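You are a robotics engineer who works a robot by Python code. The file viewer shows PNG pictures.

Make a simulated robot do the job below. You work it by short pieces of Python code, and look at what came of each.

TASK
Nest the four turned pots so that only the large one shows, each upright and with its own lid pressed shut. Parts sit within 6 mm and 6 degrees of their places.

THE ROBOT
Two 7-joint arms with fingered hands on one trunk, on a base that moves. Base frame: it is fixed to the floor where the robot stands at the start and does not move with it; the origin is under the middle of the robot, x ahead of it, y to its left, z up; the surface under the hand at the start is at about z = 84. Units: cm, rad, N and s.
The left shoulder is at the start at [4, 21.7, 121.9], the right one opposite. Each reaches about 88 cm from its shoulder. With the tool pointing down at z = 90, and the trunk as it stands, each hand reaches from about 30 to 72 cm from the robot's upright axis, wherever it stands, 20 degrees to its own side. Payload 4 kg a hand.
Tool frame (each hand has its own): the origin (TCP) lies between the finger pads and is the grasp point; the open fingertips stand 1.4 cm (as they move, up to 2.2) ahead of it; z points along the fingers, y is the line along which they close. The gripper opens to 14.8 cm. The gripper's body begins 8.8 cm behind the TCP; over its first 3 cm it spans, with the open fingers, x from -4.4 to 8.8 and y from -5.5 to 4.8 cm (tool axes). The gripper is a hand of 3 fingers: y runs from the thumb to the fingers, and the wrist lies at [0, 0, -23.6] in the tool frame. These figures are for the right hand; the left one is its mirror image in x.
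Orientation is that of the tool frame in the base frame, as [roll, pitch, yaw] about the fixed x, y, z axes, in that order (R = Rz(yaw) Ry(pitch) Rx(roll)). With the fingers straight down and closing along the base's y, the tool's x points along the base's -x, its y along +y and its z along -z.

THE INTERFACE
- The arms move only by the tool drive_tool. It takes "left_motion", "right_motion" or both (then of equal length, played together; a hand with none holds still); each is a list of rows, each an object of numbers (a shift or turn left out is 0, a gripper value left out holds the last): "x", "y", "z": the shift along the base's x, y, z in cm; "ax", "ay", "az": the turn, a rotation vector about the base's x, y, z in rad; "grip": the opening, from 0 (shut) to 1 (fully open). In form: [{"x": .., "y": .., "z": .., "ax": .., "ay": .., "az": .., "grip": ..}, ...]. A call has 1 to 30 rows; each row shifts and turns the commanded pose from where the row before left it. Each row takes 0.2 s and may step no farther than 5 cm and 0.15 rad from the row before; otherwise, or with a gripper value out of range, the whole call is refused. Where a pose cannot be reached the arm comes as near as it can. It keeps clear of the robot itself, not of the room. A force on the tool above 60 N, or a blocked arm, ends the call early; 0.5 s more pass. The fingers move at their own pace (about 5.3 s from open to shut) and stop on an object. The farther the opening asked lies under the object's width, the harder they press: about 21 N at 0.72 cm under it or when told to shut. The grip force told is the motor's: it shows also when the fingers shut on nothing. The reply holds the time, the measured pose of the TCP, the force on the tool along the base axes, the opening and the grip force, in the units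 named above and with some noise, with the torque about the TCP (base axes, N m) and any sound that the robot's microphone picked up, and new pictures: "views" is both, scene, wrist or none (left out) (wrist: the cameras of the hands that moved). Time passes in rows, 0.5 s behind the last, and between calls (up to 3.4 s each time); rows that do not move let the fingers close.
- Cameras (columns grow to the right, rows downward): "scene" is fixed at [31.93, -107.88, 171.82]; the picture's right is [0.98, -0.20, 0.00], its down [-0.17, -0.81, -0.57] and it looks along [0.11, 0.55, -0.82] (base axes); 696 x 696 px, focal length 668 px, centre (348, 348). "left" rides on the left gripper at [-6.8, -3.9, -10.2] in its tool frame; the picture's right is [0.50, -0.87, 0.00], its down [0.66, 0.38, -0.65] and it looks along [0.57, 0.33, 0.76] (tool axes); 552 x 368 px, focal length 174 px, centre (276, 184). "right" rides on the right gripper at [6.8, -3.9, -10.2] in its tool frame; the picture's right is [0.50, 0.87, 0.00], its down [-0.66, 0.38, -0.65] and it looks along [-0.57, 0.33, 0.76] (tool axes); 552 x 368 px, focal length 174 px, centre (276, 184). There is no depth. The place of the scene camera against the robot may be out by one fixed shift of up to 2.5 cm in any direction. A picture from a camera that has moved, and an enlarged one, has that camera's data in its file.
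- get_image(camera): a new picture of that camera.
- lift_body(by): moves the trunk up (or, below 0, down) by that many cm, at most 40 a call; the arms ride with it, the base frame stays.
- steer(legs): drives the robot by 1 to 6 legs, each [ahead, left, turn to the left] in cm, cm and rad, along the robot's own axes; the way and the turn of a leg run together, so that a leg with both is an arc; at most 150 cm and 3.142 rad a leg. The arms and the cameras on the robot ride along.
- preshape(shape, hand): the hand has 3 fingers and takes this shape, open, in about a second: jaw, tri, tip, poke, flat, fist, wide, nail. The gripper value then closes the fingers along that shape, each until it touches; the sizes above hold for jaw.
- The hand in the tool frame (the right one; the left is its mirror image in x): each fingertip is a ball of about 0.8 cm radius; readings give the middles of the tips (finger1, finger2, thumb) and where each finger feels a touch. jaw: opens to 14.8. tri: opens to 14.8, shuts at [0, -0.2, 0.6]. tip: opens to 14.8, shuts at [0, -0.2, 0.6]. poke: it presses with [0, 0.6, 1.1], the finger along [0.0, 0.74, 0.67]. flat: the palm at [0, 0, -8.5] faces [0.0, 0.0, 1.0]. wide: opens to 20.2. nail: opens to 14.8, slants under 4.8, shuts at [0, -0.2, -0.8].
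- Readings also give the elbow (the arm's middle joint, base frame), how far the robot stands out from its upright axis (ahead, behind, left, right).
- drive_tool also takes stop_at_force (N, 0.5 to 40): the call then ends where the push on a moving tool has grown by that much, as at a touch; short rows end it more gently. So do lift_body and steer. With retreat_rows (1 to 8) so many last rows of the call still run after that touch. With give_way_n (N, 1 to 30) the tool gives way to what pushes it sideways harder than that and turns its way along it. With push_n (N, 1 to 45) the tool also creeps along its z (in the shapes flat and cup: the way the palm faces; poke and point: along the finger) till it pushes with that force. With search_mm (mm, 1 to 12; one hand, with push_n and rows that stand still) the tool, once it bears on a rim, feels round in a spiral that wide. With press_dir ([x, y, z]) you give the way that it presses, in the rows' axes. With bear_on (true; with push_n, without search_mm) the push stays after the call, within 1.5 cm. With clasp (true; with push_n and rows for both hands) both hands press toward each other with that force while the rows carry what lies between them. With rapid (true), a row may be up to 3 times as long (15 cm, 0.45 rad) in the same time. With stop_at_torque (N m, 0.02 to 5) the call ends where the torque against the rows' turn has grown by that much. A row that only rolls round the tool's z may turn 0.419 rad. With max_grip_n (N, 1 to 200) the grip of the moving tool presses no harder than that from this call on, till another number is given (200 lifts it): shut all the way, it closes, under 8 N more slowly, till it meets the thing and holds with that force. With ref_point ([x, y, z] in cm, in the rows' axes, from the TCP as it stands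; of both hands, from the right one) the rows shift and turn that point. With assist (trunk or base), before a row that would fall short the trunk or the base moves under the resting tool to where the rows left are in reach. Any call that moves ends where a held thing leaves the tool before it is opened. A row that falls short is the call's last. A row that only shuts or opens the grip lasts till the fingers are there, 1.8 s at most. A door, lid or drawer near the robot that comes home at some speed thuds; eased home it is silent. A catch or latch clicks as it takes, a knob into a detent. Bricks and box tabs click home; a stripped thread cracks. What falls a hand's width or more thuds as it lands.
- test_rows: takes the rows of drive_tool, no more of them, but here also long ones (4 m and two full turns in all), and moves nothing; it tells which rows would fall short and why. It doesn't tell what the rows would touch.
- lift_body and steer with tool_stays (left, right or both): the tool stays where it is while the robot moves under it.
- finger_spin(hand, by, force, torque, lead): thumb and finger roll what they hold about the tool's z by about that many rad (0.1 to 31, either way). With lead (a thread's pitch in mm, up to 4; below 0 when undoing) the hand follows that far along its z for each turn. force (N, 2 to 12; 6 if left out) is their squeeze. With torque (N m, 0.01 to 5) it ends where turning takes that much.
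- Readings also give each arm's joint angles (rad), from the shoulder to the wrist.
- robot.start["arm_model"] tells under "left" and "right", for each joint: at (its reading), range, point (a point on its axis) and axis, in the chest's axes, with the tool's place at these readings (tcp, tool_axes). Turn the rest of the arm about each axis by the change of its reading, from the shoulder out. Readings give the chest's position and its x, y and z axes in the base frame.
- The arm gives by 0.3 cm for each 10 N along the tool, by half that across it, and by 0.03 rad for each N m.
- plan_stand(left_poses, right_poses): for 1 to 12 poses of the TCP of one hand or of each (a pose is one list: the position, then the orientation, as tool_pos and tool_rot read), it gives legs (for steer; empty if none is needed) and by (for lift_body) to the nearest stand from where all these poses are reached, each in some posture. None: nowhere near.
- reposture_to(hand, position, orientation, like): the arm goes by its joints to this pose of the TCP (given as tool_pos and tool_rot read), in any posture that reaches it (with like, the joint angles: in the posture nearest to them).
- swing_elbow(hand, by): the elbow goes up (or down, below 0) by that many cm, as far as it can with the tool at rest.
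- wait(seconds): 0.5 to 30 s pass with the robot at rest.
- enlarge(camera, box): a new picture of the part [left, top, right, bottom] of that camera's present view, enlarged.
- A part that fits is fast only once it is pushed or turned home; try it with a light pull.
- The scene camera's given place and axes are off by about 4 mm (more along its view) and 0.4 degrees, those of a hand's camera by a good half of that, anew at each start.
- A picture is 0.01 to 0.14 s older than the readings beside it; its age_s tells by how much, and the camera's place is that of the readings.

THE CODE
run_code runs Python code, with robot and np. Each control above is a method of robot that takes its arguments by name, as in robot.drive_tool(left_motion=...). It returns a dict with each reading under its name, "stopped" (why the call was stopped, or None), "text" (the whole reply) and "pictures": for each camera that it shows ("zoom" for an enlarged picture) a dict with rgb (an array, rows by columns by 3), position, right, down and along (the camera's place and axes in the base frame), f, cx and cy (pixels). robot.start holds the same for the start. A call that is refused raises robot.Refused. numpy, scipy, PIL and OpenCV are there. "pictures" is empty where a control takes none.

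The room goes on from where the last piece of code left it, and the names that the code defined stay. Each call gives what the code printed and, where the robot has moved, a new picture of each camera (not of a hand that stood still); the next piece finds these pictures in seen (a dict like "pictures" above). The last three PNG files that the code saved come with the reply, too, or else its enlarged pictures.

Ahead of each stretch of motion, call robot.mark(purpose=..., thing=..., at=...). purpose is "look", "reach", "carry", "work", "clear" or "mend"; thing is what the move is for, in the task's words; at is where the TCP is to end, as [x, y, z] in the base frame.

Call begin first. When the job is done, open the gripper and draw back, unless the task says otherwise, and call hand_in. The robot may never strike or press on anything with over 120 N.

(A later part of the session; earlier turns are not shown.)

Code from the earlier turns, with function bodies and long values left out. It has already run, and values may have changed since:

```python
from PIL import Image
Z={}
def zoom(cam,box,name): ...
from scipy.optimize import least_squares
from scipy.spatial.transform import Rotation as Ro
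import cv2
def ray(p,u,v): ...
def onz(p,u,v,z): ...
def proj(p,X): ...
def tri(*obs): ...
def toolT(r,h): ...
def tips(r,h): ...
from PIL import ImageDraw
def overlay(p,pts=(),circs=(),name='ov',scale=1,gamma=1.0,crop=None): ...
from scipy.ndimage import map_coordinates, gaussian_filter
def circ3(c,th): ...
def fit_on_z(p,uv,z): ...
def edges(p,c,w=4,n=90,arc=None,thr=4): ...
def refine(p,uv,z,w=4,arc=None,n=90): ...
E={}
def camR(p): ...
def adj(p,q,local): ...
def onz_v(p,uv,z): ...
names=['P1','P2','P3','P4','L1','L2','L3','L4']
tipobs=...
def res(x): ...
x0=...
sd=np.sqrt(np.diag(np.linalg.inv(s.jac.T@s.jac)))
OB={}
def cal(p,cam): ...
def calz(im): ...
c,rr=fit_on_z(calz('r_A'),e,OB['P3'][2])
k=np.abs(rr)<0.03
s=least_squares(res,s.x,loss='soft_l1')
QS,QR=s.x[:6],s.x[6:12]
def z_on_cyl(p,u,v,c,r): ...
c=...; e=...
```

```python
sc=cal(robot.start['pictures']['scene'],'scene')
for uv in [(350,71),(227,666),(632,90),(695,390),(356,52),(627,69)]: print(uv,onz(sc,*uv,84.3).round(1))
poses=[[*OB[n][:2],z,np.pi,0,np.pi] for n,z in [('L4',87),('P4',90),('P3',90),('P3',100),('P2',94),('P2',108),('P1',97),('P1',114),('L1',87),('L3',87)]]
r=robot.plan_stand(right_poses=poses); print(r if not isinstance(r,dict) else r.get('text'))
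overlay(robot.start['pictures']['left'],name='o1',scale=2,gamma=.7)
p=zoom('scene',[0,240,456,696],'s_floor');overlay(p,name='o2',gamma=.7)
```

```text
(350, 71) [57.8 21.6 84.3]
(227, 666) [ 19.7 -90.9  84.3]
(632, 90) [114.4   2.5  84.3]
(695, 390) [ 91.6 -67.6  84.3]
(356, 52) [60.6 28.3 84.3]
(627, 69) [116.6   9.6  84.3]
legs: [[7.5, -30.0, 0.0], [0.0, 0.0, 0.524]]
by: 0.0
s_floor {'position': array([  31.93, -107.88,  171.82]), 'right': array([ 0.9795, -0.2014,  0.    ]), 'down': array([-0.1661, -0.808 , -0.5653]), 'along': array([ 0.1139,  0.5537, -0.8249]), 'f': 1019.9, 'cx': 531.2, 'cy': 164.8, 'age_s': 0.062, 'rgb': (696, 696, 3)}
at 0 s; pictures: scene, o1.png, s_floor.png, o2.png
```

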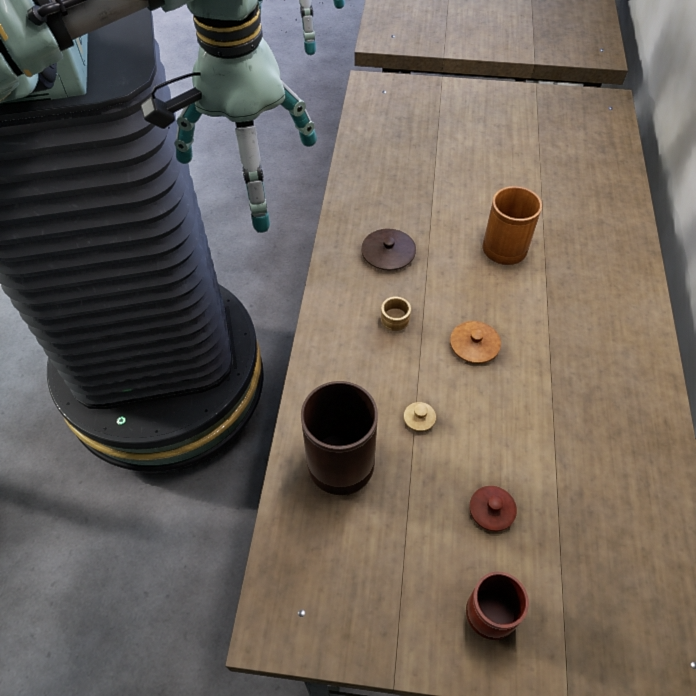

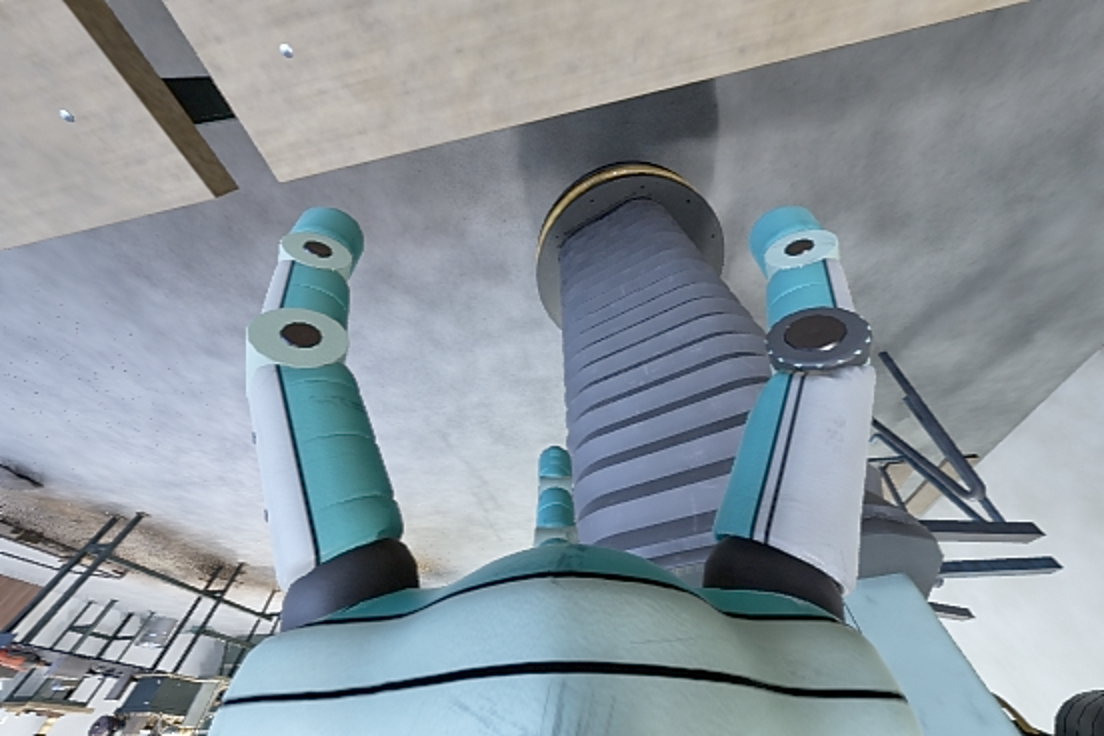

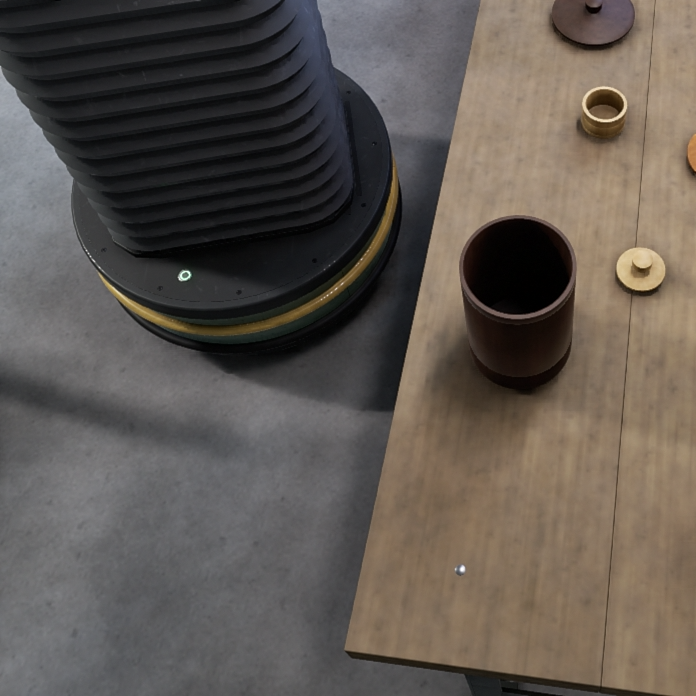

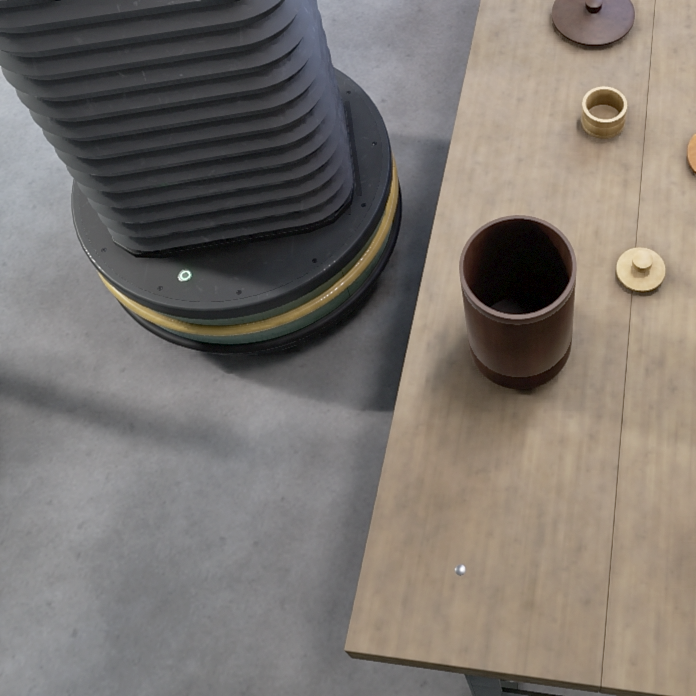

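```python
AM=robot.start['arm_model']
def fk(h,q):
    m=AM[h];R=np.eye(3);t=np.zeros(3);pts=[]
    for i in range(7):
        p=np.array(m['point'][i]);a=np.array(m['axis'][i]);a=a/np.linalg.norm(a)
        pts.append(R@p+t)
        Ri=Ro.from_rotvec(a*(q[i]-m['at'][i])).as_matrix()
        t=R@(p-Ri@p)+t;R=R@Ri
    return R@np.array(m['tcp'])+t,R@np.array(m['tool_axes']).T,np.array(pts)
def Rdown(yaw): return Ro.from_euler('xyz',[np.pi,0,np.pi+yaw]).as_matrix()
def ik(h,P,R,q0):
    rg=np.array(AM[h]['range']);mid=rg.mean(1);hw=(rg[:,1]-rg[:,0])/2
    def f(q):
        p,r,_=fk(h,q); return np.r_[p-P,30*Ro.from_matrix(r@R.T).as_rotvec(),0.2*(q-q0),0.3*((q-mid)/hw)**4]
    s=least_squares(f,np.clip(q0,rg[:,0]+.01,rg[:,1]-.01),bounds=(rg[:,0],rg[:,1]),max_nfev=60)
    return s.x,np.linalg.norm(s.fun[:6]),np.min(np.minimum(s.x-rg[:,0],rg[:,1]-s.x))
seq=[('L4',87),('P4',90),('P3',100),('P3',90),('L3',87),('P2',108),('P2',94),('L2',87),('P1',114),('P1',97),('L1',87)]
def evalstand(bx,by,hd,yaw,dz=0,verbose=True):
    Rb=Ro.from_euler('z',hd).as_matrix();q=np.array(robot.start['right_joint angles'])
    print('stand',bx,by,hd,'yaw',yaw,'edge dist',round(47.8-(0.947*bx-0.321*by),1),'left hand',(Rb@[45,0,0]+[bx,by,0]).round(0),'right hand',(Rb@[32,-48,0]+[bx,by,0]).round(0))
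    for n,z in seq:
        P=Rb.T@(np.array([*OB[n][:2],z])-[bx,by,121.9+dz])
        q,e,m=ik('right',P,Rb.T@Rdown(yaw),q)
        print('  ',n,z,q.round(2),round(e,2),round(m,2),(Rb@fk('right',q)[2][3]+[bx,by,121.9+dz]).round(0))
evalstand(7.5,-30,0.52,0)
evalstand(7.5,-31,0.3,0)
evalstand(7.5,-31,0.3,0.5)
```

```text
stand 7.5 -30 0.52 yaw 0 edge dist 31.1 left hand [47. -8.  0.] right hand [ 59. -56.   0.]
   L4 87 [ 0.29  1.89 -1.09  2.19 -2.02  0.9   2.34] 0.01 0.32 [ 38. -78. 131.]
   P4 90 [ 0.81  1.36 -1.07  2.36 -2.41  1.82  2.49] 0.01 0.15 [ 46. -73. 116.]
   P3 100 [ 1.15  2.08 -1.47  1.35 -1.8   1.63  0.86] 0.01 0.49 [ 26. -83. 129.]
   P3 90 [ 1.25  1.99 -1.81  1.31 -1.65  1.31  0.96] 0.0 0.57 [ 28. -83. 125.]
   L3 87 [ 1.16  1.87 -1.73  1.63 -1.79  1.2   1.47] 0.0 0.69 [ 32. -82. 125.]
   P2 108 [ 1.89  0.85 -1.83  1.34 -2.    1.97  1.92] 0.0 0.74 [ 56. -56. 130.]
   P2 94 [ 1.59  0.87 -1.76  1.38 -2.03  1.68  2.08] 0.0 0.81 [ 57. -57. 122.]
   L2 87 [ 1.37  1.42 -1.73  1.9  -2.14  1.47  2.17] 0.0 0.62 [ 46. -74. 120.]
   P1 114 [ 1.28  2.39 -0.88  2.35 -1.84  2.19  1.4 ] 0.01 0.16 [ 14. -82. 131.]
   P1 97 [ 1.42  2.37 -1.61  2.5  -2.13  1.68  1.71] 0.02 0.02 [ 14. -83. 125.]
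   L1 87 [ 1.18  0.92 -1.47  2.11 -2.45  1.83  2.7 ] 0.01 0.3 [ 55. -59. 113.]
stand 7.5 -31 0.3 yaw 0 edge dist 30.7 left hand [ 50. -18.   0.] right hand [ 52. -67.   0.]
   L4 87 [ 0.04  1.38 -0.3   2.12 -2.41  1.76  1.92] 0.01 0.4 [ 31. -84. 114.]
   P4 90 [ 0.95  0.99 -1.08  2.2  -2.6   2.13  2.24] 0.01 0.27 [ 44. -73. 110.]
   P3 100 [ 1.03  1.78 -1.16  1.37 -2.    1.79  0.92] 0.01 0.79 [ 25. -86. 126.]
   P3 90 [ 0.94  1.71 -1.39  1.33 -1.76  1.38  1.07] 0.0 0.85 [ 27. -86. 124.]
   L3 87 [ 0.96  1.57 -1.34  1.59 -1.98  1.41  1.49] 0.0 0.88 [ 31. -84. 121.]
   P2 108 [ 1.78  0.47 -1.7   1.03 -2.06  2.02  1.76] 0.0 0.8 [ 53. -54. 129.]
   P2 94 [ 1.55  0.49 -1.7   1.08 -2.05  1.73  1.93] 0.0 0.81 [ 54. -54. 121.]
   L2 87 [ 1.39  1.07 -1.7   1.74 -2.16  1.56  2.11] 0.0 0.7 [ 45. -74. 118.]
   P1 114 [ 1.04  2.01 -0.6   2.34 -1.83  2.18  1.6 ] 0.01 0.17 [ 17. -86. 131.]
   P1 97 [ 1.04  1.98 -1.3   2.49 -2.06  1.52  1.98] 0.01 0.02 [ 18. -86. 129.]
   L1 87 [ 1.26  0.61 -1.53  1.91 -2.43  1.84  2.59] 0.01 0.41 [ 52. -59. 113.]
stand 7.5 -31 0.3 yaw 0.5 edge dist 30.7 left hand [ 50. -18.   0.] right hand [ 52. -67.   0.]
   L4 87 [-0.77  1.82  0.18  2.12 -2.05  1.12  1.78] 0.01 0.38 [ 36. -81. 127.]
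   P4 90 [-1.09  2.37  0.55  2.2  -1.94  0.97  2.4 ] 0.01 0.06 [ 49. -66. 132.]
   P3 100 [-0.97  1.37  1.2   1.37 -2.51  2.21  0.2 ] 0.01 0.18 [ 25. -86. 119.]
   P3 90 [-0.72  1.3   0.75  1.33 -2.37  1.87  0.36] 0.0 0.44 [ 25. -86. 115.]
   L3 87 [-0.24  1.38  0.1   1.59 -2.28  1.72  0.84] 0.01 0.58 [ 29. -84. 115.]
   P2 108 [ 1.65  0.47 -1.39  1.03 -2.43  2.26  1.13] 0.01 0.43 [ 54. -54. 125.]
   P2 94 [ 1.47  0.49 -1.52  1.08 -2.24  1.86  1.37] 0.0 0.62 [ 53. -54. 119.]
   L2 87 [ 1.31  1.07 -1.58  1.74 -2.22  1.62  1.58] 0.0 0.64 [ 45. -74. 117.]
   P1 114 [ 1.04  2.01 -0.6   2.34 -1.83  2.18  1.1 ] 0.01 0.17 [ 17. -86. 131.]
   P1 97 [ 1.02  1.98 -1.29  2.49 -2.06  1.51  1.48] 0.01 0.02 [ 18. -86. 129.]
   L1 87 [ 1.32  0.61 -1.61  1.91 -2.37  1.77  2.14] 0.0 0.49 [ 52. -59. 114.]
at 0 s; pictures: none, as the robot has not moved
```

```python
robot.mark(purpose='reach',thing='lid of the smallest pot',at=[54.2,-57.5,120.7])
r=robot.steer(legs=[[-2.4,-28.5,0.45]]); print(r['text']); S=r
```

```text
t: 2.7
left_tool_pos: [44.87, -8.48, 109.59]
left_tool_rot: [3.138, -0.002, -2.686]
left_wrist_force: [-0.6, 0.3, 0.3]
left_wrist_torque: [0.03, 0.02, -0.02]
left_grip_width: 14.77
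left_gripper_force: 0.2
left_shape: jaw
left_fingertips: [[-7.04, 4.08, 0.61], [7.05, 4.13, 0.59], [0.02, -8.26, 0.56]]
left_joint angles: [1.78, 0.232, -1.482, 1.689, -2.054, 2.072, -0.794]
left_elbow: [27.65, 13.62, 129.57]
right_tool_pos: [54.44, -57.43, 120.48]
right_tool_rot: [3.136, -0.003, -2.686]
right_wrist_force: [0.8, -0.8, -0.4]
right_wrist_torque: [0.02, 0.0, 0.03]
right_grip_width: 14.81
right_gripper_force: 0.0
right_shape: jaw
right_fingertips: [[7.1, 4.14, 0.53], [-7.07, 4.04, 0.52], [0.06, -8.22, 0.64]]
right_joint angles: [0.113, 2.04, 0.171, 1.827, -1.761, 2.112, 1.157]
right_elbow: [32.74, -74.47, 138.98]
trunk travel left (down, up): [-38.9, 11.6]
robot x, y, heading: [4.01, -28.12, 0.453]
stands out: [54.7, 27.6, 32.4, 61.9]
chest position: [4.77, -28.22, 121.85]
chest axes: [[0.8975, 0.441, -0.0038], [-0.441, 0.8975, 0.0031], [0.0048, -0.0011, 1.0]]
at 3 s; pictures: scene, right, left
```

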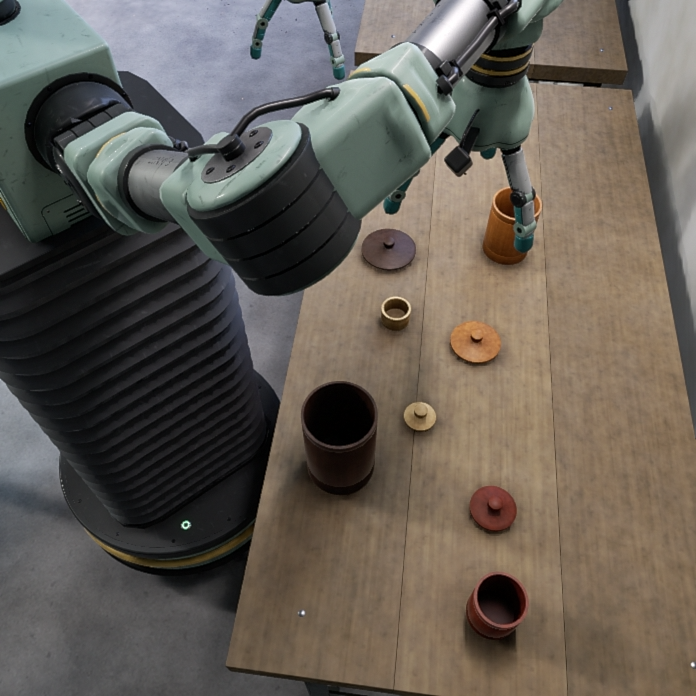

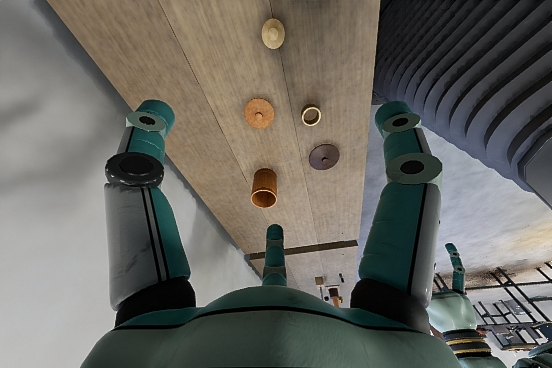

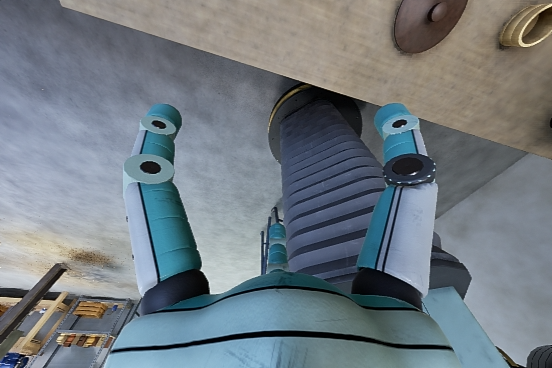

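```python
def zoom_on(cam,c,margin=1.35,base=None):
    p=cal(base if base is not None else robot.get_image(camera=cam)['pictures'][cam],cam)
    uv=proj(p,circ3(c,np.linspace(0,6.28,40)));lo,hi=uv.min(0),uv.max(0);m=(lo+hi)/2
    H,W=p['rgb'].shape[:2]
    w=max((hi-lo)[0]*margin,(hi-lo)[1]*margin*W/H,W/6);w=min(w,W);h=w*H/W
    l=np.clip(m[0]-w/2,0,W-w);t=np.clip(m[1]-h/2,0,H-h)
    return robot.enlarge(camera=cam,box=[int(l),int(t),int(l+w),int(t+h)])['pictures']['zoom']
def gradimg(p,sg=1.0):
    a=np.sqrt(p['rgb'].astype(float)/255)*255
    return np.stack([gaussian_filter(a[...,k],sg,order=(0,1)) for k in range(3)]),np.stack([gaussian_filter(a[...,k],sg,order=(1,0)) for k in range(3)])
def score(p,G,c,th,cap=8):
    a=proj(p,circ3(c,th)); b=proj(p,circ3(c,th+0.01)); t=b-a; t/=np.linalg.norm(t,axis=1)[:,None]
    co=[a[:,1]-.5,a[:,0]-.5]
    g=np.stack([map_coordinates(G[0][k],co,order=1)*t[:,1]-map_coordinates(G[1][k],co,order=1)*t[:,0] for k in range(3)])
    return np.tanh(np.linalg.norm(g,axis=0)/cap).mean()
def find(p,c,rng=0.5,ring=False,arc=None,w=2.5,step=0.05):
    G=gradimg(p,1.5);th=np.linspace(0,2*np.pi,72,endpoint=False) if arc is None else np.linspace(*np.radians(arc),72)
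    best=(-1,None)
    for dx in np.arange(-rng,rng+.01,step):
        for dy in np.arange(-rng,rng+.01,step):
            cc=c+[dx,dy,0,0];s_=score(p,G,cc,th)+(score(p,G,cc-[0,0,0,.32],th) if ring else 0)
            if s_>best[0]:best=(s_,cc)
    cc=best[1]
    for it in range(3):
        e=edges(p,cc,w,90,arc,thr=2.5);cc,rr=fit_on_z(p,e,c[2])
    k=np.abs(rr)<max(3.5*np.median(np.abs(rr)),0.012)
    return cc,e[k],np.std(rr[k])
DATA=[]
for (k,im),(c0,e) in E.items():
    if k[:2] in OB and k[-1]!='i' and (k,im)!=('P3o','r_A'): DATA.append(dict(n=k[:2],cam='right' if im[0]=='r' else 'scene',view=0,p=Z[im],e=e))
def measure(n,view,cam='right',add=True,name=None,**kw):
    p=zoom_on(cam,OB[n]);pc=cal(p,cam)
    c,e,sd=find(pc,OB[n],ring=n[0]=='P',**kw)
    print(n,cam,c.round(2),'diff',(c-OB[n]).round(2),len(e),round(sd,3))
    if add: DATA.append(dict(n=n,cam=cam,view=view,p=p,e=e))
    overlay(pc,circs=[c],name=name or 'm_'+n,gamma=.8)
    return c
def bundle():
    global QS,QR
    views=sorted({d['view'] for d in DATA if d['cam']=='right'});ns=sorted({d['n'] for d in DATA})
    def res(x):
        qs,qr=x[:6],x[6:12]; out=[qs[:3]/1.5,qs[3:]/0.005,qr[:3]/0.17,qr[3:]/0.004]
        C={n:x[12+4*i:16+4*i] for i,n in enumerate(ns)};o=12+4*len(ns)
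        V={v:x[o+6*i:o+6*i+6] for i,v in enumerate(views)}
        for v in V.values(): out+= [v[:3]/0.04,v[3:]/0.002]
        for d in DATA:
            c=C[d['n']];p=adj(d['p'],qr+V[d['view']],True) if d['cam']=='right' else adj(d['p'],qs,False)
            P=onz_v(p,d['e'],c[2]);out.append((np.linalg.norm(P[:,:2]-c[:2],axis=1)-c[3])/0.02/np.sqrt(len(d['e'])/6))
        out.append(np.array([C[n][2]-C['L4'][2] for n in('L1','L2','L3')])/0.04)
        out.append(np.array([C['L'+i][3]-C['P'+i][3] for i in '1234'])/0.02)
        for n in ns:
            if len(n)>2: out.append((C[n][2:]-C[n[:2]][2:])/0.01)
        for p,T,uv in tipobs: out.append(((proj(adj(p,qs,False),T)-np.array(uv))/5).ravel())
        return np.concatenate(out)
    x0=np.r_[QS,QR,np.concatenate([OB[n] for n in ns]),np.zeros(6*len(views))]
    s=least_squares(res,x0,loss='soft_l1',x_scale='jac');sd=np.sqrt(np.diag(np.linalg.inv(s.jac.T@s.jac)))
    QS,QR=s.x[:6],s.x[6:12];print('cost',round(s.cost,1),'QS',QS.round(4),'QR',QR.round(4),sd[6:12].round(4))
    for i,n in enumerate(ns): OB[n]=s.x[12+4*i:16+4*i];print(n,OB[n].round(2),sd[12+4*i:16+4*i].round(2))
for n in ['L1','L2','P2','P4','L4']: measure(n,1)
bundle()
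```

```text
L1 right [ 53.72 -31.65  85.14   4.67] diff [ 0.11 -0.31  0.   -0.01] 81 0.009
L2 right [ 62.42 -53.22  85.12   3.88] diff [ 0.23 -0.27  0.    0.  ] 87 0.005
P2 right [ 73.54 -35.05  94.96   3.88] diff [ 0.17 -0.16  0.    0.  ] 76 0.005
P4 right [ 51.36 -46.17  87.43   2.29] diff [ 0.17 -0.3   0.   -0.  ] 86 0.005
L4 right [ 50.59 -64.22  85.14   2.29] diff [ 0.25 -0.34  0.    0.  ] 90 0.004
cost 19.2 QS [-0.5368  0.385  -1.3916 -0.0021 -0.0044  0.004 ] QR [ 0.1367  0.0233 -0.0884  0.0005  0.0018 -0.0035] [0.1334 0.0818 0.1527 0.0018 0.0022 0.003 ]
L1 [ 53.8  -31.28  84.84   4.7 ] [0.11 0.15 0.19 0.02]
L2 [ 62.45 -53.04  84.82   3.91] [0.13 0.15 0.19 0.02]
L3 [ 56.43 -79.4   84.84   3.1 ] [0.15 0.2  0.19 0.01]
L4 [ 50.5  -64.05  84.84   2.31] [0.12 0.16 0.18 0.01]
P1 [ 37.89 -68.69  98.54   4.7 ] [0.1  0.17 0.14 0.02]
P2 [ 73.73 -34.84  94.73   3.91] [0.15 0.16 0.16 0.02]
P3 [ 52.07 -91.97  90.85   3.1 ] [0.23 0.26 0.6  0.02]
P4 [ 51.36 -45.89  87.14   2.31] [0.1  0.14 0.17 0.01]
at 3 s; pictures: m_P2.png, m_P4.png, m_L4.png
```

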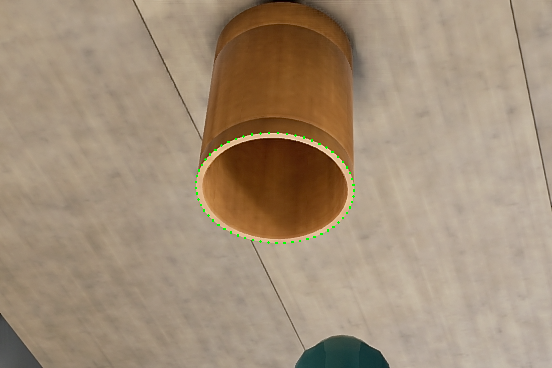

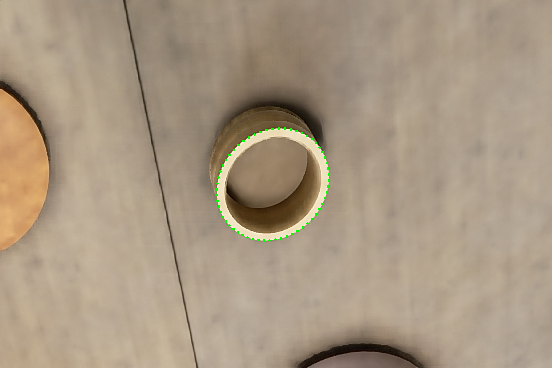

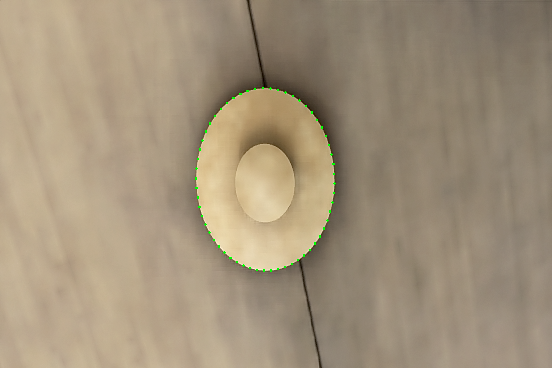

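```python
from scipy.interpolate import BSpline
def brief(r):
    ks=['t','stopped']+[k for k in r if k.startswith('right_') and k not in('right_shape',)]+[k for k in r if k not in robot.start and not k.startswith(('left_','right_'))]
    print('; '.join(f"{k.replace('right_','')}: {r[k]}" for k in ks))
def pos(): return np.array(S['right_tool_pos'])
def rot(): return Ro.from_euler('xyz',S['right_tool_rot']).as_matrix()
def path_rows(pts,R1=None,width=None,vmax=4.5,n=None,p0=None,turn=(0,1),grip_from=0):
    P=np.array([pos() if p0 is None else p0]+list(pts),float);k=min(2,len(P)-1)
    kn=np.r_[[0]*k,np.linspace(0,1,len(P)-k+1),[1]*k];C=BSpline(kn,P,k)(np.linspace(0,1,400))
    L=np.r_[0,np.cumsum(np.linalg.norm(np.diff(C,axis=0),axis=1))]
    rv=np.zeros(3) if R1 is None else Ro.from_matrix(R1@rot().T).as_rotvec()
    if n is None: n=int(np.ceil(max(L[-1]*1.5/vmax,np.linalg.norm(rv)*1.5/0.13/(turn[1]-turn[0]),2)))
    u=np.linspace(0,1,n+1);s_=3*u**2-2*u**3
    Q=np.stack([np.interp(s_*L[-1],L,C[:,i]) for i in range(3)],1);a=np.clip((s_-turn[0])/(turn[1]-turn[0]),0,1)
    rows=[]
    for i in range(n):
        d=Q[i+1]-Q[i];w=rv*(a[i+1]-a[i])
        row=dict(zip(['x','y','z','ax','ay','az'],map(float,np.r_[d,w])))
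        if width is not None and i>=grip_from: row['grip']=width/14.8
        rows.append(row)
    return rows
def drive(rows,**kw):
    global S
    S=robot.drive_tool(right_motion=rows,**kw);brief(S);return S
YAW=1.2
tgt=[*OB['L4'][:2],91.5]
rows=path_rows([[*OB['L4'][:2],106],tgt],Rdown(YAW),width=3.8,n=16,turn=(0,.7))
print(robot.test_rows(right_motion=rows)['text'])
def longtest(pts):
    rows=[];p=pos();first=True
    for q in pts:
        d=np.array(q)-p;p=np.array(q);row=dict(x=d[0],y=d[1],z=d[2])
        if first: row['az']=float(Ro.from_matrix(Rdown(YAW)@rot().T).as_rotvec()[2]);first=False
        rows.append({k:float(v) for k,v in row.items()})
    print(robot.test_rows(right_motion=rows)['text'])
longtest([[*OB[n][:2],z] for n,z in [('L4',87),('P4',90),('P3',100),('P3',90),('L3',87),('P2',108),('P2',94),('L2',87),('P1',114),('P1',97),('L1',87)]])
```

```text
every row is in reach
right fingertips at the last pose, as now bent (base frame): [[43.9, -69.0, 91.2], [49.0, -55.8, 91.2], [57.9, -66.9, 91.2]]
every row is in reach
right fingertips at the last pose, as now bent (base frame): [[47.2, -36.3, 86.7], [52.3, -23.0, 86.7], [61.2, -34.1, 86.7]]
at 3 s; pictures: scene
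```

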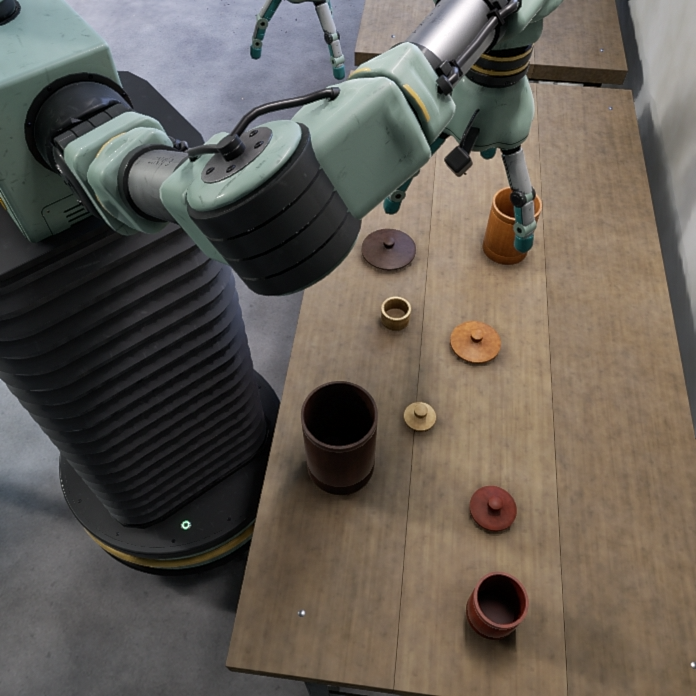

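```python
robot.mark(purpose='reach',thing='lid of the smallest pot',at=[*map(float,OB['L4'][:2]),86.9])
drive(rows)
for n in ['L4','P4']: measure(n,2)
```

```text
t: 6.9; stopped: None; tool_pos: [50.38, -63.84, 91.67]; tool_rot: [3.138, 0.005, -1.943]; wrist_force: [-0.9, -0.4, -0.4]; wrist_torque: [-0.02, -0.01, -0.01]; grip_width: 3.76; gripper_force: 0.1; fingertips: [[2.31, 1.27, 0.65], [-2.25, 1.24, 0.55], [0.0, -2.72, 0.57]]; joint angles: [0.639, 1.831, -1.084, 2.103, -1.96, 1.288, 0.805]; elbow: [30.42, -79.23, 128.24]; right joints allow a turn about the tool's z of: [2.269, -3.84]
L4 right [ 50.43 -64.02  84.84   2.31] diff [-0.07  0.03  0.    0.  ] 89 0.003
P4 right [ 51.29 -45.8   87.14   2.31] diff [-0.07  0.09  0.    0.  ] 72 0.006
at 7 s; pictures: scene, right, m_L4.png, m_P4.png
```

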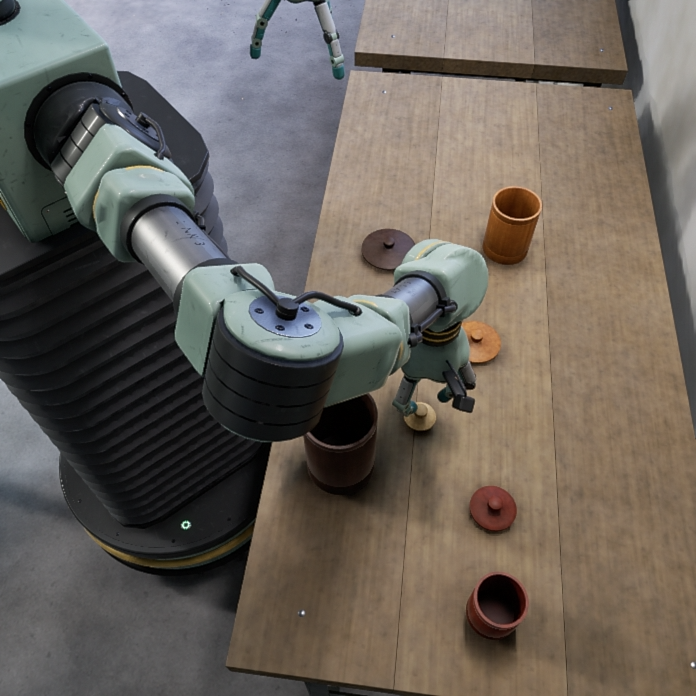

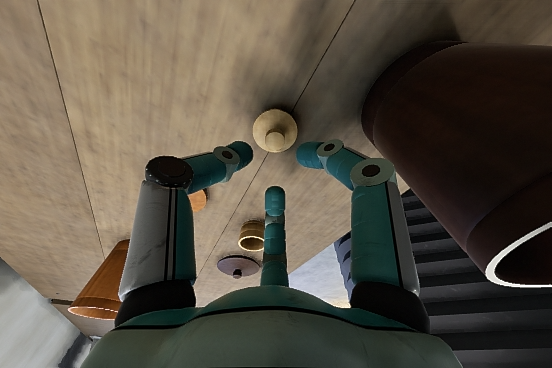

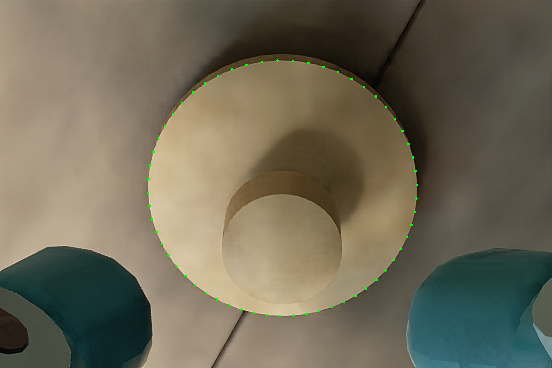

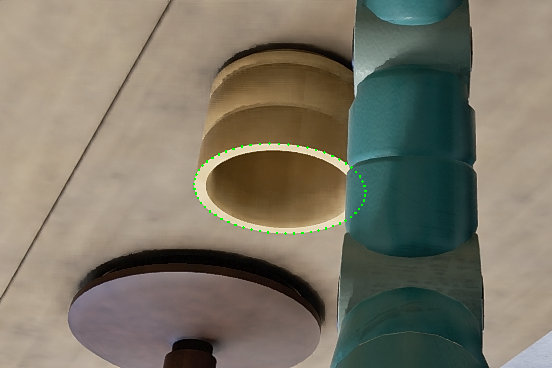

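```python
bundle()
p=zoom('right',[130,110,270,203],'r_f');pc=cal(p,'right')
def finger_plane(pc,r,i,off=0,name='fp'):
    R,t=toolT(r,'right');tp=np.array(r['right_fingertips'][i]);u=np.r_[tp[:2]/np.linalg.norm(tp[:2]),0];nn=np.array([-u[1],u[0],0])
    if nn@np.array([6.8,-3.9,0])<0: nn=-nn
    rr,zz=np.meshgrid(np.linspace(-1,9,800),np.linspace(-7,3,800))
    X=(rr[...,None]*u+zz[...,None]*np.array([0,0,1.])+off*nn).reshape(-1,3)@R.T+t
    uv=proj(pc,X).reshape(800,800,2).astype(np.float32)
    a=cv2.remap((255*(pc['rgb']/255.)**.6).astype(np.uint8),uv[...,0]-.5,uv[...,1]-.5,cv2.INTER_LINEAR)
    im=Image.fromarray(a);d=ImageDraw.Draw(im)
    for k in range(11):
        d.line([k*80,0,k*80,800],fill=(255,255,0));d.text((k*80+2,2),str(k-1));d.line([0,k*80,800,k*80],fill=(255,255,0));d.text((2,k*80+2),str(k-7))
    x,y=(np.linalg.norm(tp[:2])+1)*80,(tp[2]+7)*80;d.ellipse([x-64,y-64,x+64,y+64],outline=(255,0,0))
    im.save(name+'.png')
finger_plane(pc,S,2,0,'fp0');finger_plane(pc,S,2,0.9,'fp1')
zoom('right',[200,240,292,301],'r_l1side');
```

```text
cost 19.8 QS [-0.55    0.4124 -1.4187 -0.0021 -0.0044  0.0043] QR [ 0.1229  0.0176 -0.1127  0.0007  0.0015 -0.0033] [0.0832 0.075  0.1081 0.0016 0.0021 0.0026]
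L1 [ 53.77 -31.34  84.91   4.7 ] [0.08 0.09 0.14 0.01]
L2 [ 62.4  -53.08  84.89   3.9 ] [0.08 0.08 0.14 0.01]
L3 [ 56.38 -79.4   84.91   3.1 ] [0.11 0.1  0.14 0.01]
L4 [ 50.46 -64.07  84.9    2.3 ] [0.08 0.08 0.14 0.01]
P1 [ 37.87 -68.7   98.59   4.7 ] [0.08 0.09 0.11 0.01]
P2 [ 73.67 -34.9   94.78   3.9 ] [0.09 0.1  0.13 0.01]
P3 [ 52.02 -91.96  90.91   3.1 ] [0.2  0.16 0.59 0.02]
P4 [ 51.32 -45.94  87.21   2.31] [0.06 0.08 0.13 0.01]
r_f {'position': array([ 51.66, -71.75, 101.81]), 'right': array([-0.9887, -0.1505, -0.    ]), 'down': array([-0.1134,  0.7448,  0.6576]), 'along': array([-0.0989,  0.6502, -0.7533]), 'f': 686.2, 'cx': 575.7, 'cy': 292.4, 'age_s': 0.042, 'rgb': (368, 552, 3)}
r_l1side {'position': array([ 51.66, -71.75, 101.81]), 'right': array([-0.9887, -0.1505, -0.    ]), 'down': array([-0.1134,  0.7448,  0.6576]), 'along': array([-0.0989,  0.6502, -0.7533]), 'f': 1044.2, 'cx': 456.0, 'cy': -335.0, 'age_s': 0.042, 'rgb': (368, 552, 3)}
at 7 s; pictures: fp0.png, fp1.png, r_l1side.png
```

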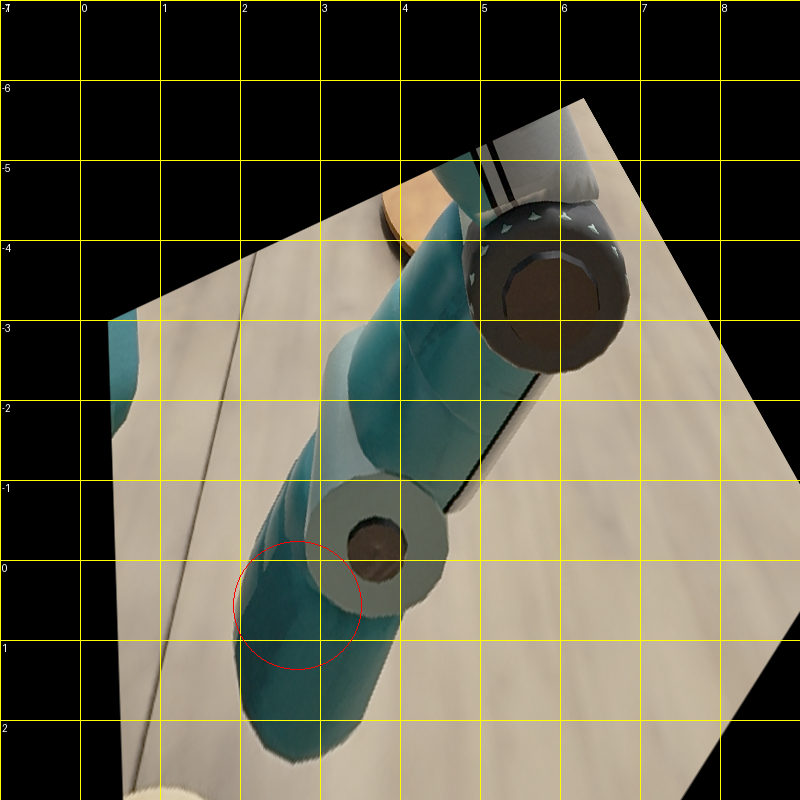

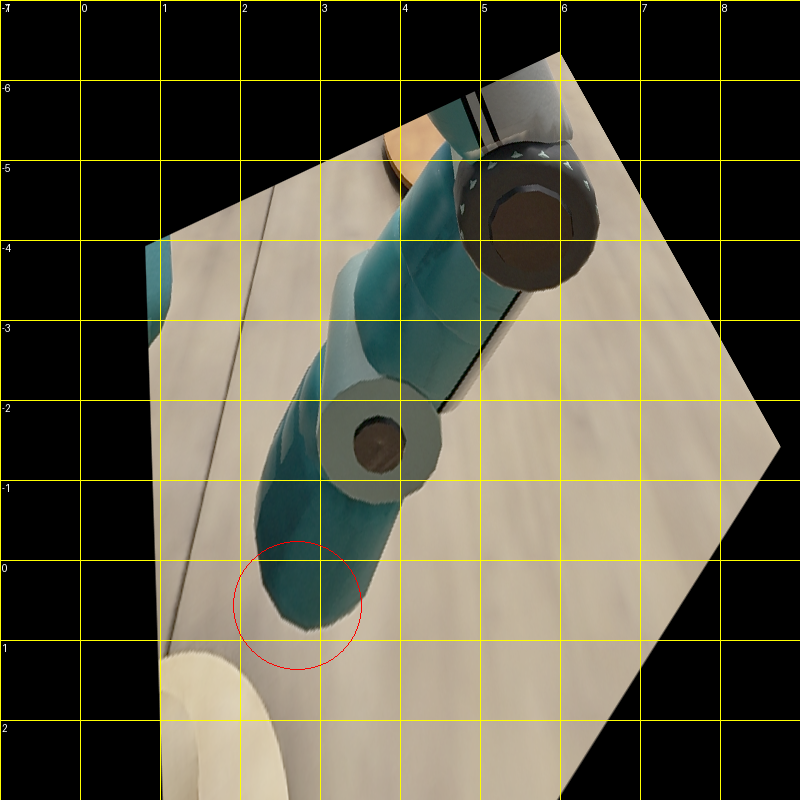

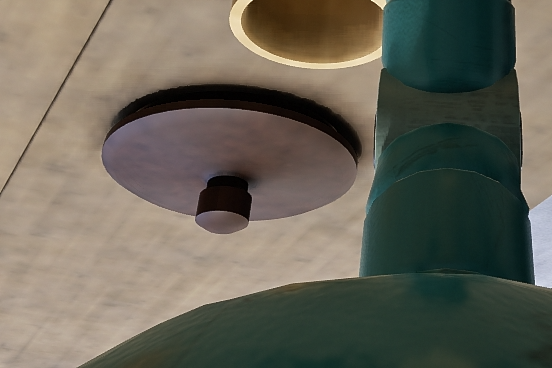

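```python
pc=cal(DATA[-2]['p'],'right')
c,e,sd=refine(pc,[(222,248),(342,248),(281,194),(282,305)],86.8,w=2.5)
f=least_squares(lambda q:np.linalg.norm(onz_v(pc,e,q[0])[:,:2]-fit_on_z(pc,DATA[-2]['e'],OB['L4'][2])[0][:2],axis=1)-q[1],[88,1]);print('knob top, r',f.x,'lower',z_on_cyl(pc,281,171,OB['L4'],f.x[1]),'disc lower',z_on_cyl(pc,280,54,OB['L4'],2.3))
drive(path_rows([[*OB['L4'][:2],89.5],[*OB['L4'][:2],87.05]],Rdown(YAW),width=2.8,n=5))
p=zoom('right',[215,125,335,205],'r_g4');pc=cal(p,'right');overlay(pc,tips(S,'right'),circs=[OB['L4']],name='o1',scale=1.5,gamma=.8)
print(find(pc,OB['L4'],rng=.3)[0],tips(S,'right'))
```

```text
knob top, r [86.81083712  0.95308739] lower [85.97 81.56] disc lower [84.6  70.22]
t: 8.3; stopped: None; tool_pos: [50.4, -64.1, 87.08]; tool_rot: [-3.137, -0.003, -1.942]; wrist_force: [-0.6, -0.3, 0.1]; wrist_torque: [0.0, -0.01, -0.01]; grip_width: 2.72; gripper_force: 0.1; fingertips: [[1.8, 1.18, 0.65], [-1.77, 1.11, 0.63], [0.04, -2.24, 0.63]]; joint angles: [0.597, 1.766, -1.161, 2.068, -2.032, 1.182, 0.887]; elbow: [31.93, -79.15, 126.38]; right joints allow a turn about the tool's z of: [2.094, -4.014]
r_g4 {'position': array([ 51.66, -71.74,  97.45]), 'right': array([-0.9886, -0.1509, -0.0029]), 'down': array([-0.1166,  0.7508,  0.6501]), 'along': array([-0.0959,  0.643 , -0.7599]), 'f': 800.5, 'cx': 280.6, 'cy': 271.4, 'age_s': 0.028, 'rgb': (368, 552, 3)}
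[ 50.50442395 -63.96653722  84.90468449   2.30489313] [[ 48.64952405 -65.35228654  86.42999048]
 [ 50.00965892 -62.05075042  86.43960168]
 [ 52.47492723 -64.95258069  86.46041694]]
at 8 s; pictures: scene, right, r_g4.png, o1.png
```

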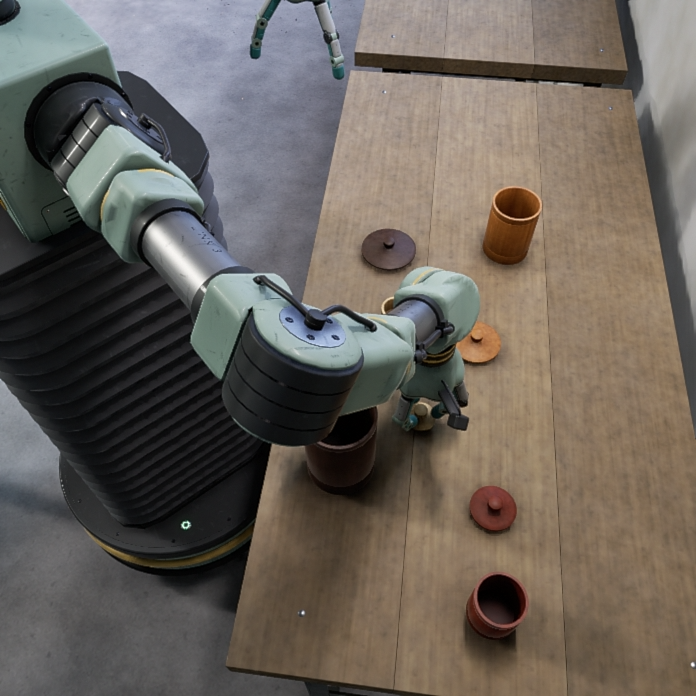

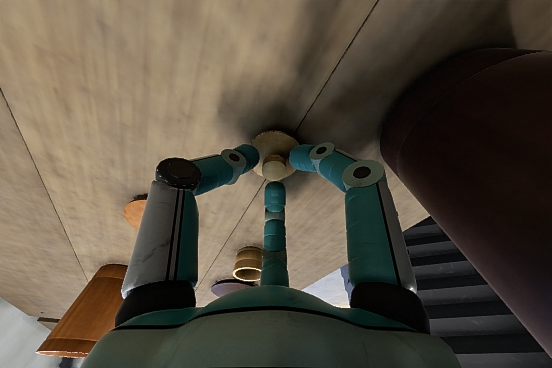

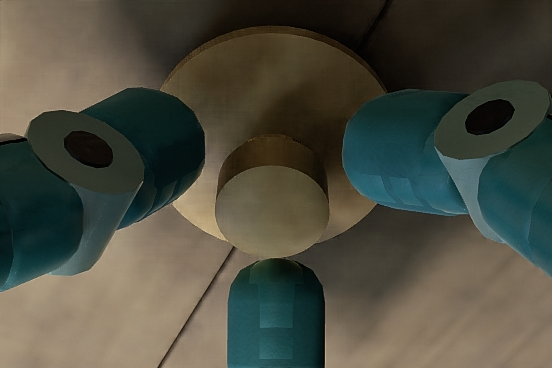

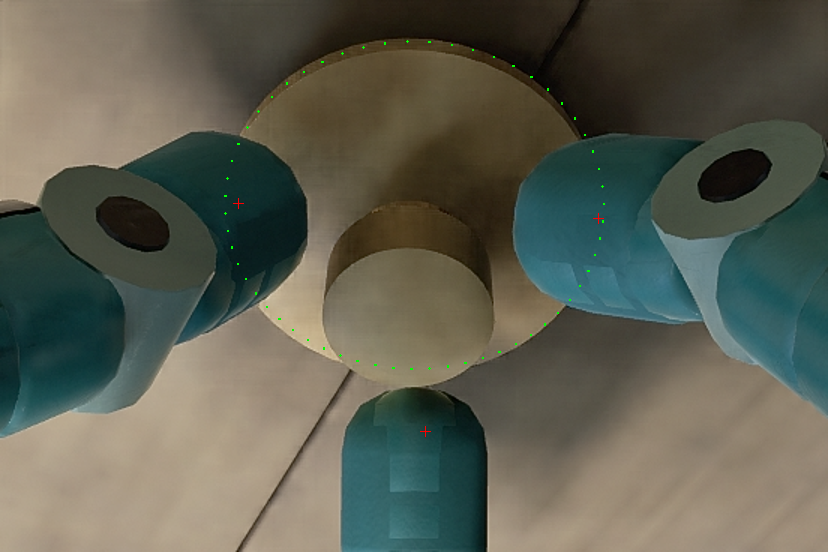

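```python
drive([{'grip':0.0}])
p=zoom('right',[215,125,335,205],'r_g4b');pc=cal(p,'right')
print(find(pc,OB['L4'],rng=.3)[0],tips(S,'right'))
```

```text
t: 9.5; stopped: None; tool_pos: [50.4, -64.11, 87.07]; tool_rot: [-3.137, -0.003, -1.942]; wrist_force: [0.0, 0.2, -0.4]; mean force: [-0.03, -0.09, -0.07]; wrist_torque: [0.01, -0.01, -0.02]; grip_width: 1.57; gripper_force: 20.8; fingertips: [[1.2, 0.73, 0.51], [-1.24, 0.72, 0.47], [0.05, -1.56, 0.55]]; touch: [[0.85, 0.39, 0.54], [-0.71, 0.55, 0.48], [-0.09, -0.98, 0.5]]; joint angles: [0.597, 1.766, -1.161, 2.068, -2.032, 1.18, 0.888]; elbow: [31.93, -79.15, 126.38]; right joints allow a turn about the tool's z of: [2.094, -4.014]
r_g4b {'position': array([ 51.66, -71.75,  97.45]), 'right': array([-0.9885, -0.151 , -0.0031]), 'down': array([-0.1168,  0.751 ,  0.6499]), 'along': array([-0.0958,  0.6428, -0.76  ]), 'f': 800.5, 'cx': 280.6, 'cy': 271.4, 'age_s': 0.024, 'rgb': (368, 552, 3)}
[ 50.47519279 -64.05502324  84.90468449   2.3071738 ] [[ 49.28606763 -64.96575392  86.56025506]
 [ 50.18033407 -62.69539787  86.59298039]
 [ 51.83736167 -64.72489255  86.52732276]]
at 10 s; pictures: scene, right, r_g4b.png
```

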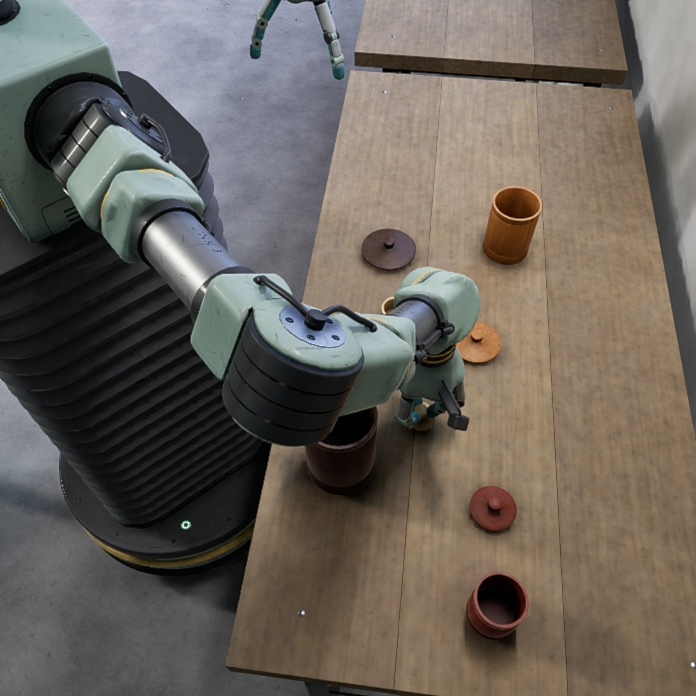

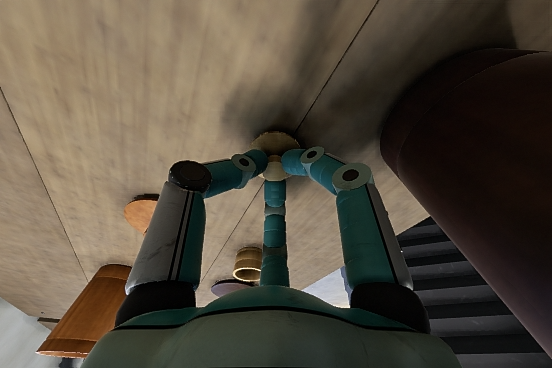

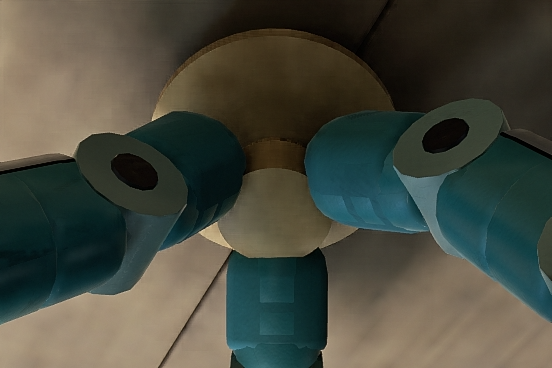

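```python
G4=dict(S);G4p=Z['r_g4b']
a=pos();b=OB['P4']
robot.mark(purpose='carry',thing='lid of the smallest pot',at=[float(b[0]),float(b[1]),89.7])
drive(path_rows([[a[0],a[1],94.5],[b[0],b[1],95.5],[b[0],b[1],92.6]],n=9))
p=zoom('right',[215,115,335,195],'r_h4');pc=cal(p,'right');overlay(pc,circs=[OB['P4'],[*pos()[:2],pos()[2]-2.17,2.3]],name='o1',scale=1.5,gamma=.6)
```

```text
t: 11.9; stopped: None; tool_pos: [51.37, -46.0, 92.86]; tool_rot: [-3.137, -0.003, -1.942]; wrist_force: [0.1, -0.1, -0.3]; wrist_torque: [0.04, 0.03, -0.01]; grip_width: 1.57; gripper_force: 21.6; fingertips: [[1.2, 0.73, 0.51], [-1.24, 0.72, 0.47], [0.05, -1.56, 0.55]]; touch: [[0.95, 0.45, 0.53], [-0.69, 0.51, 0.49], [0.09, -0.96, 0.44]]; joint angles: [0.785, 1.281, -0.84, 2.251, -2.457, 2.066, 1.014]; elbow: [41.6, -72.3, 114.26]; right joints allow a turn about the tool's z of: [2.269, -4.189]
r_h4 {'position': array([ 52.64, -53.66, 103.11]), 'right': array([-0.9884, -0.1522, -0.0037]), 'down': array([-0.1182,  0.7516,  0.6489]), 'along': array([-0.096 ,  0.6418, -0.7608]), 'f': 800.5, 'cx': 280.6, 'cy': 317.4, 'age_s': 0.017, 'rgb': (368, 552, 3)}
at 12 s; pictures: scene, right, r_h4.png, o1.png
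```

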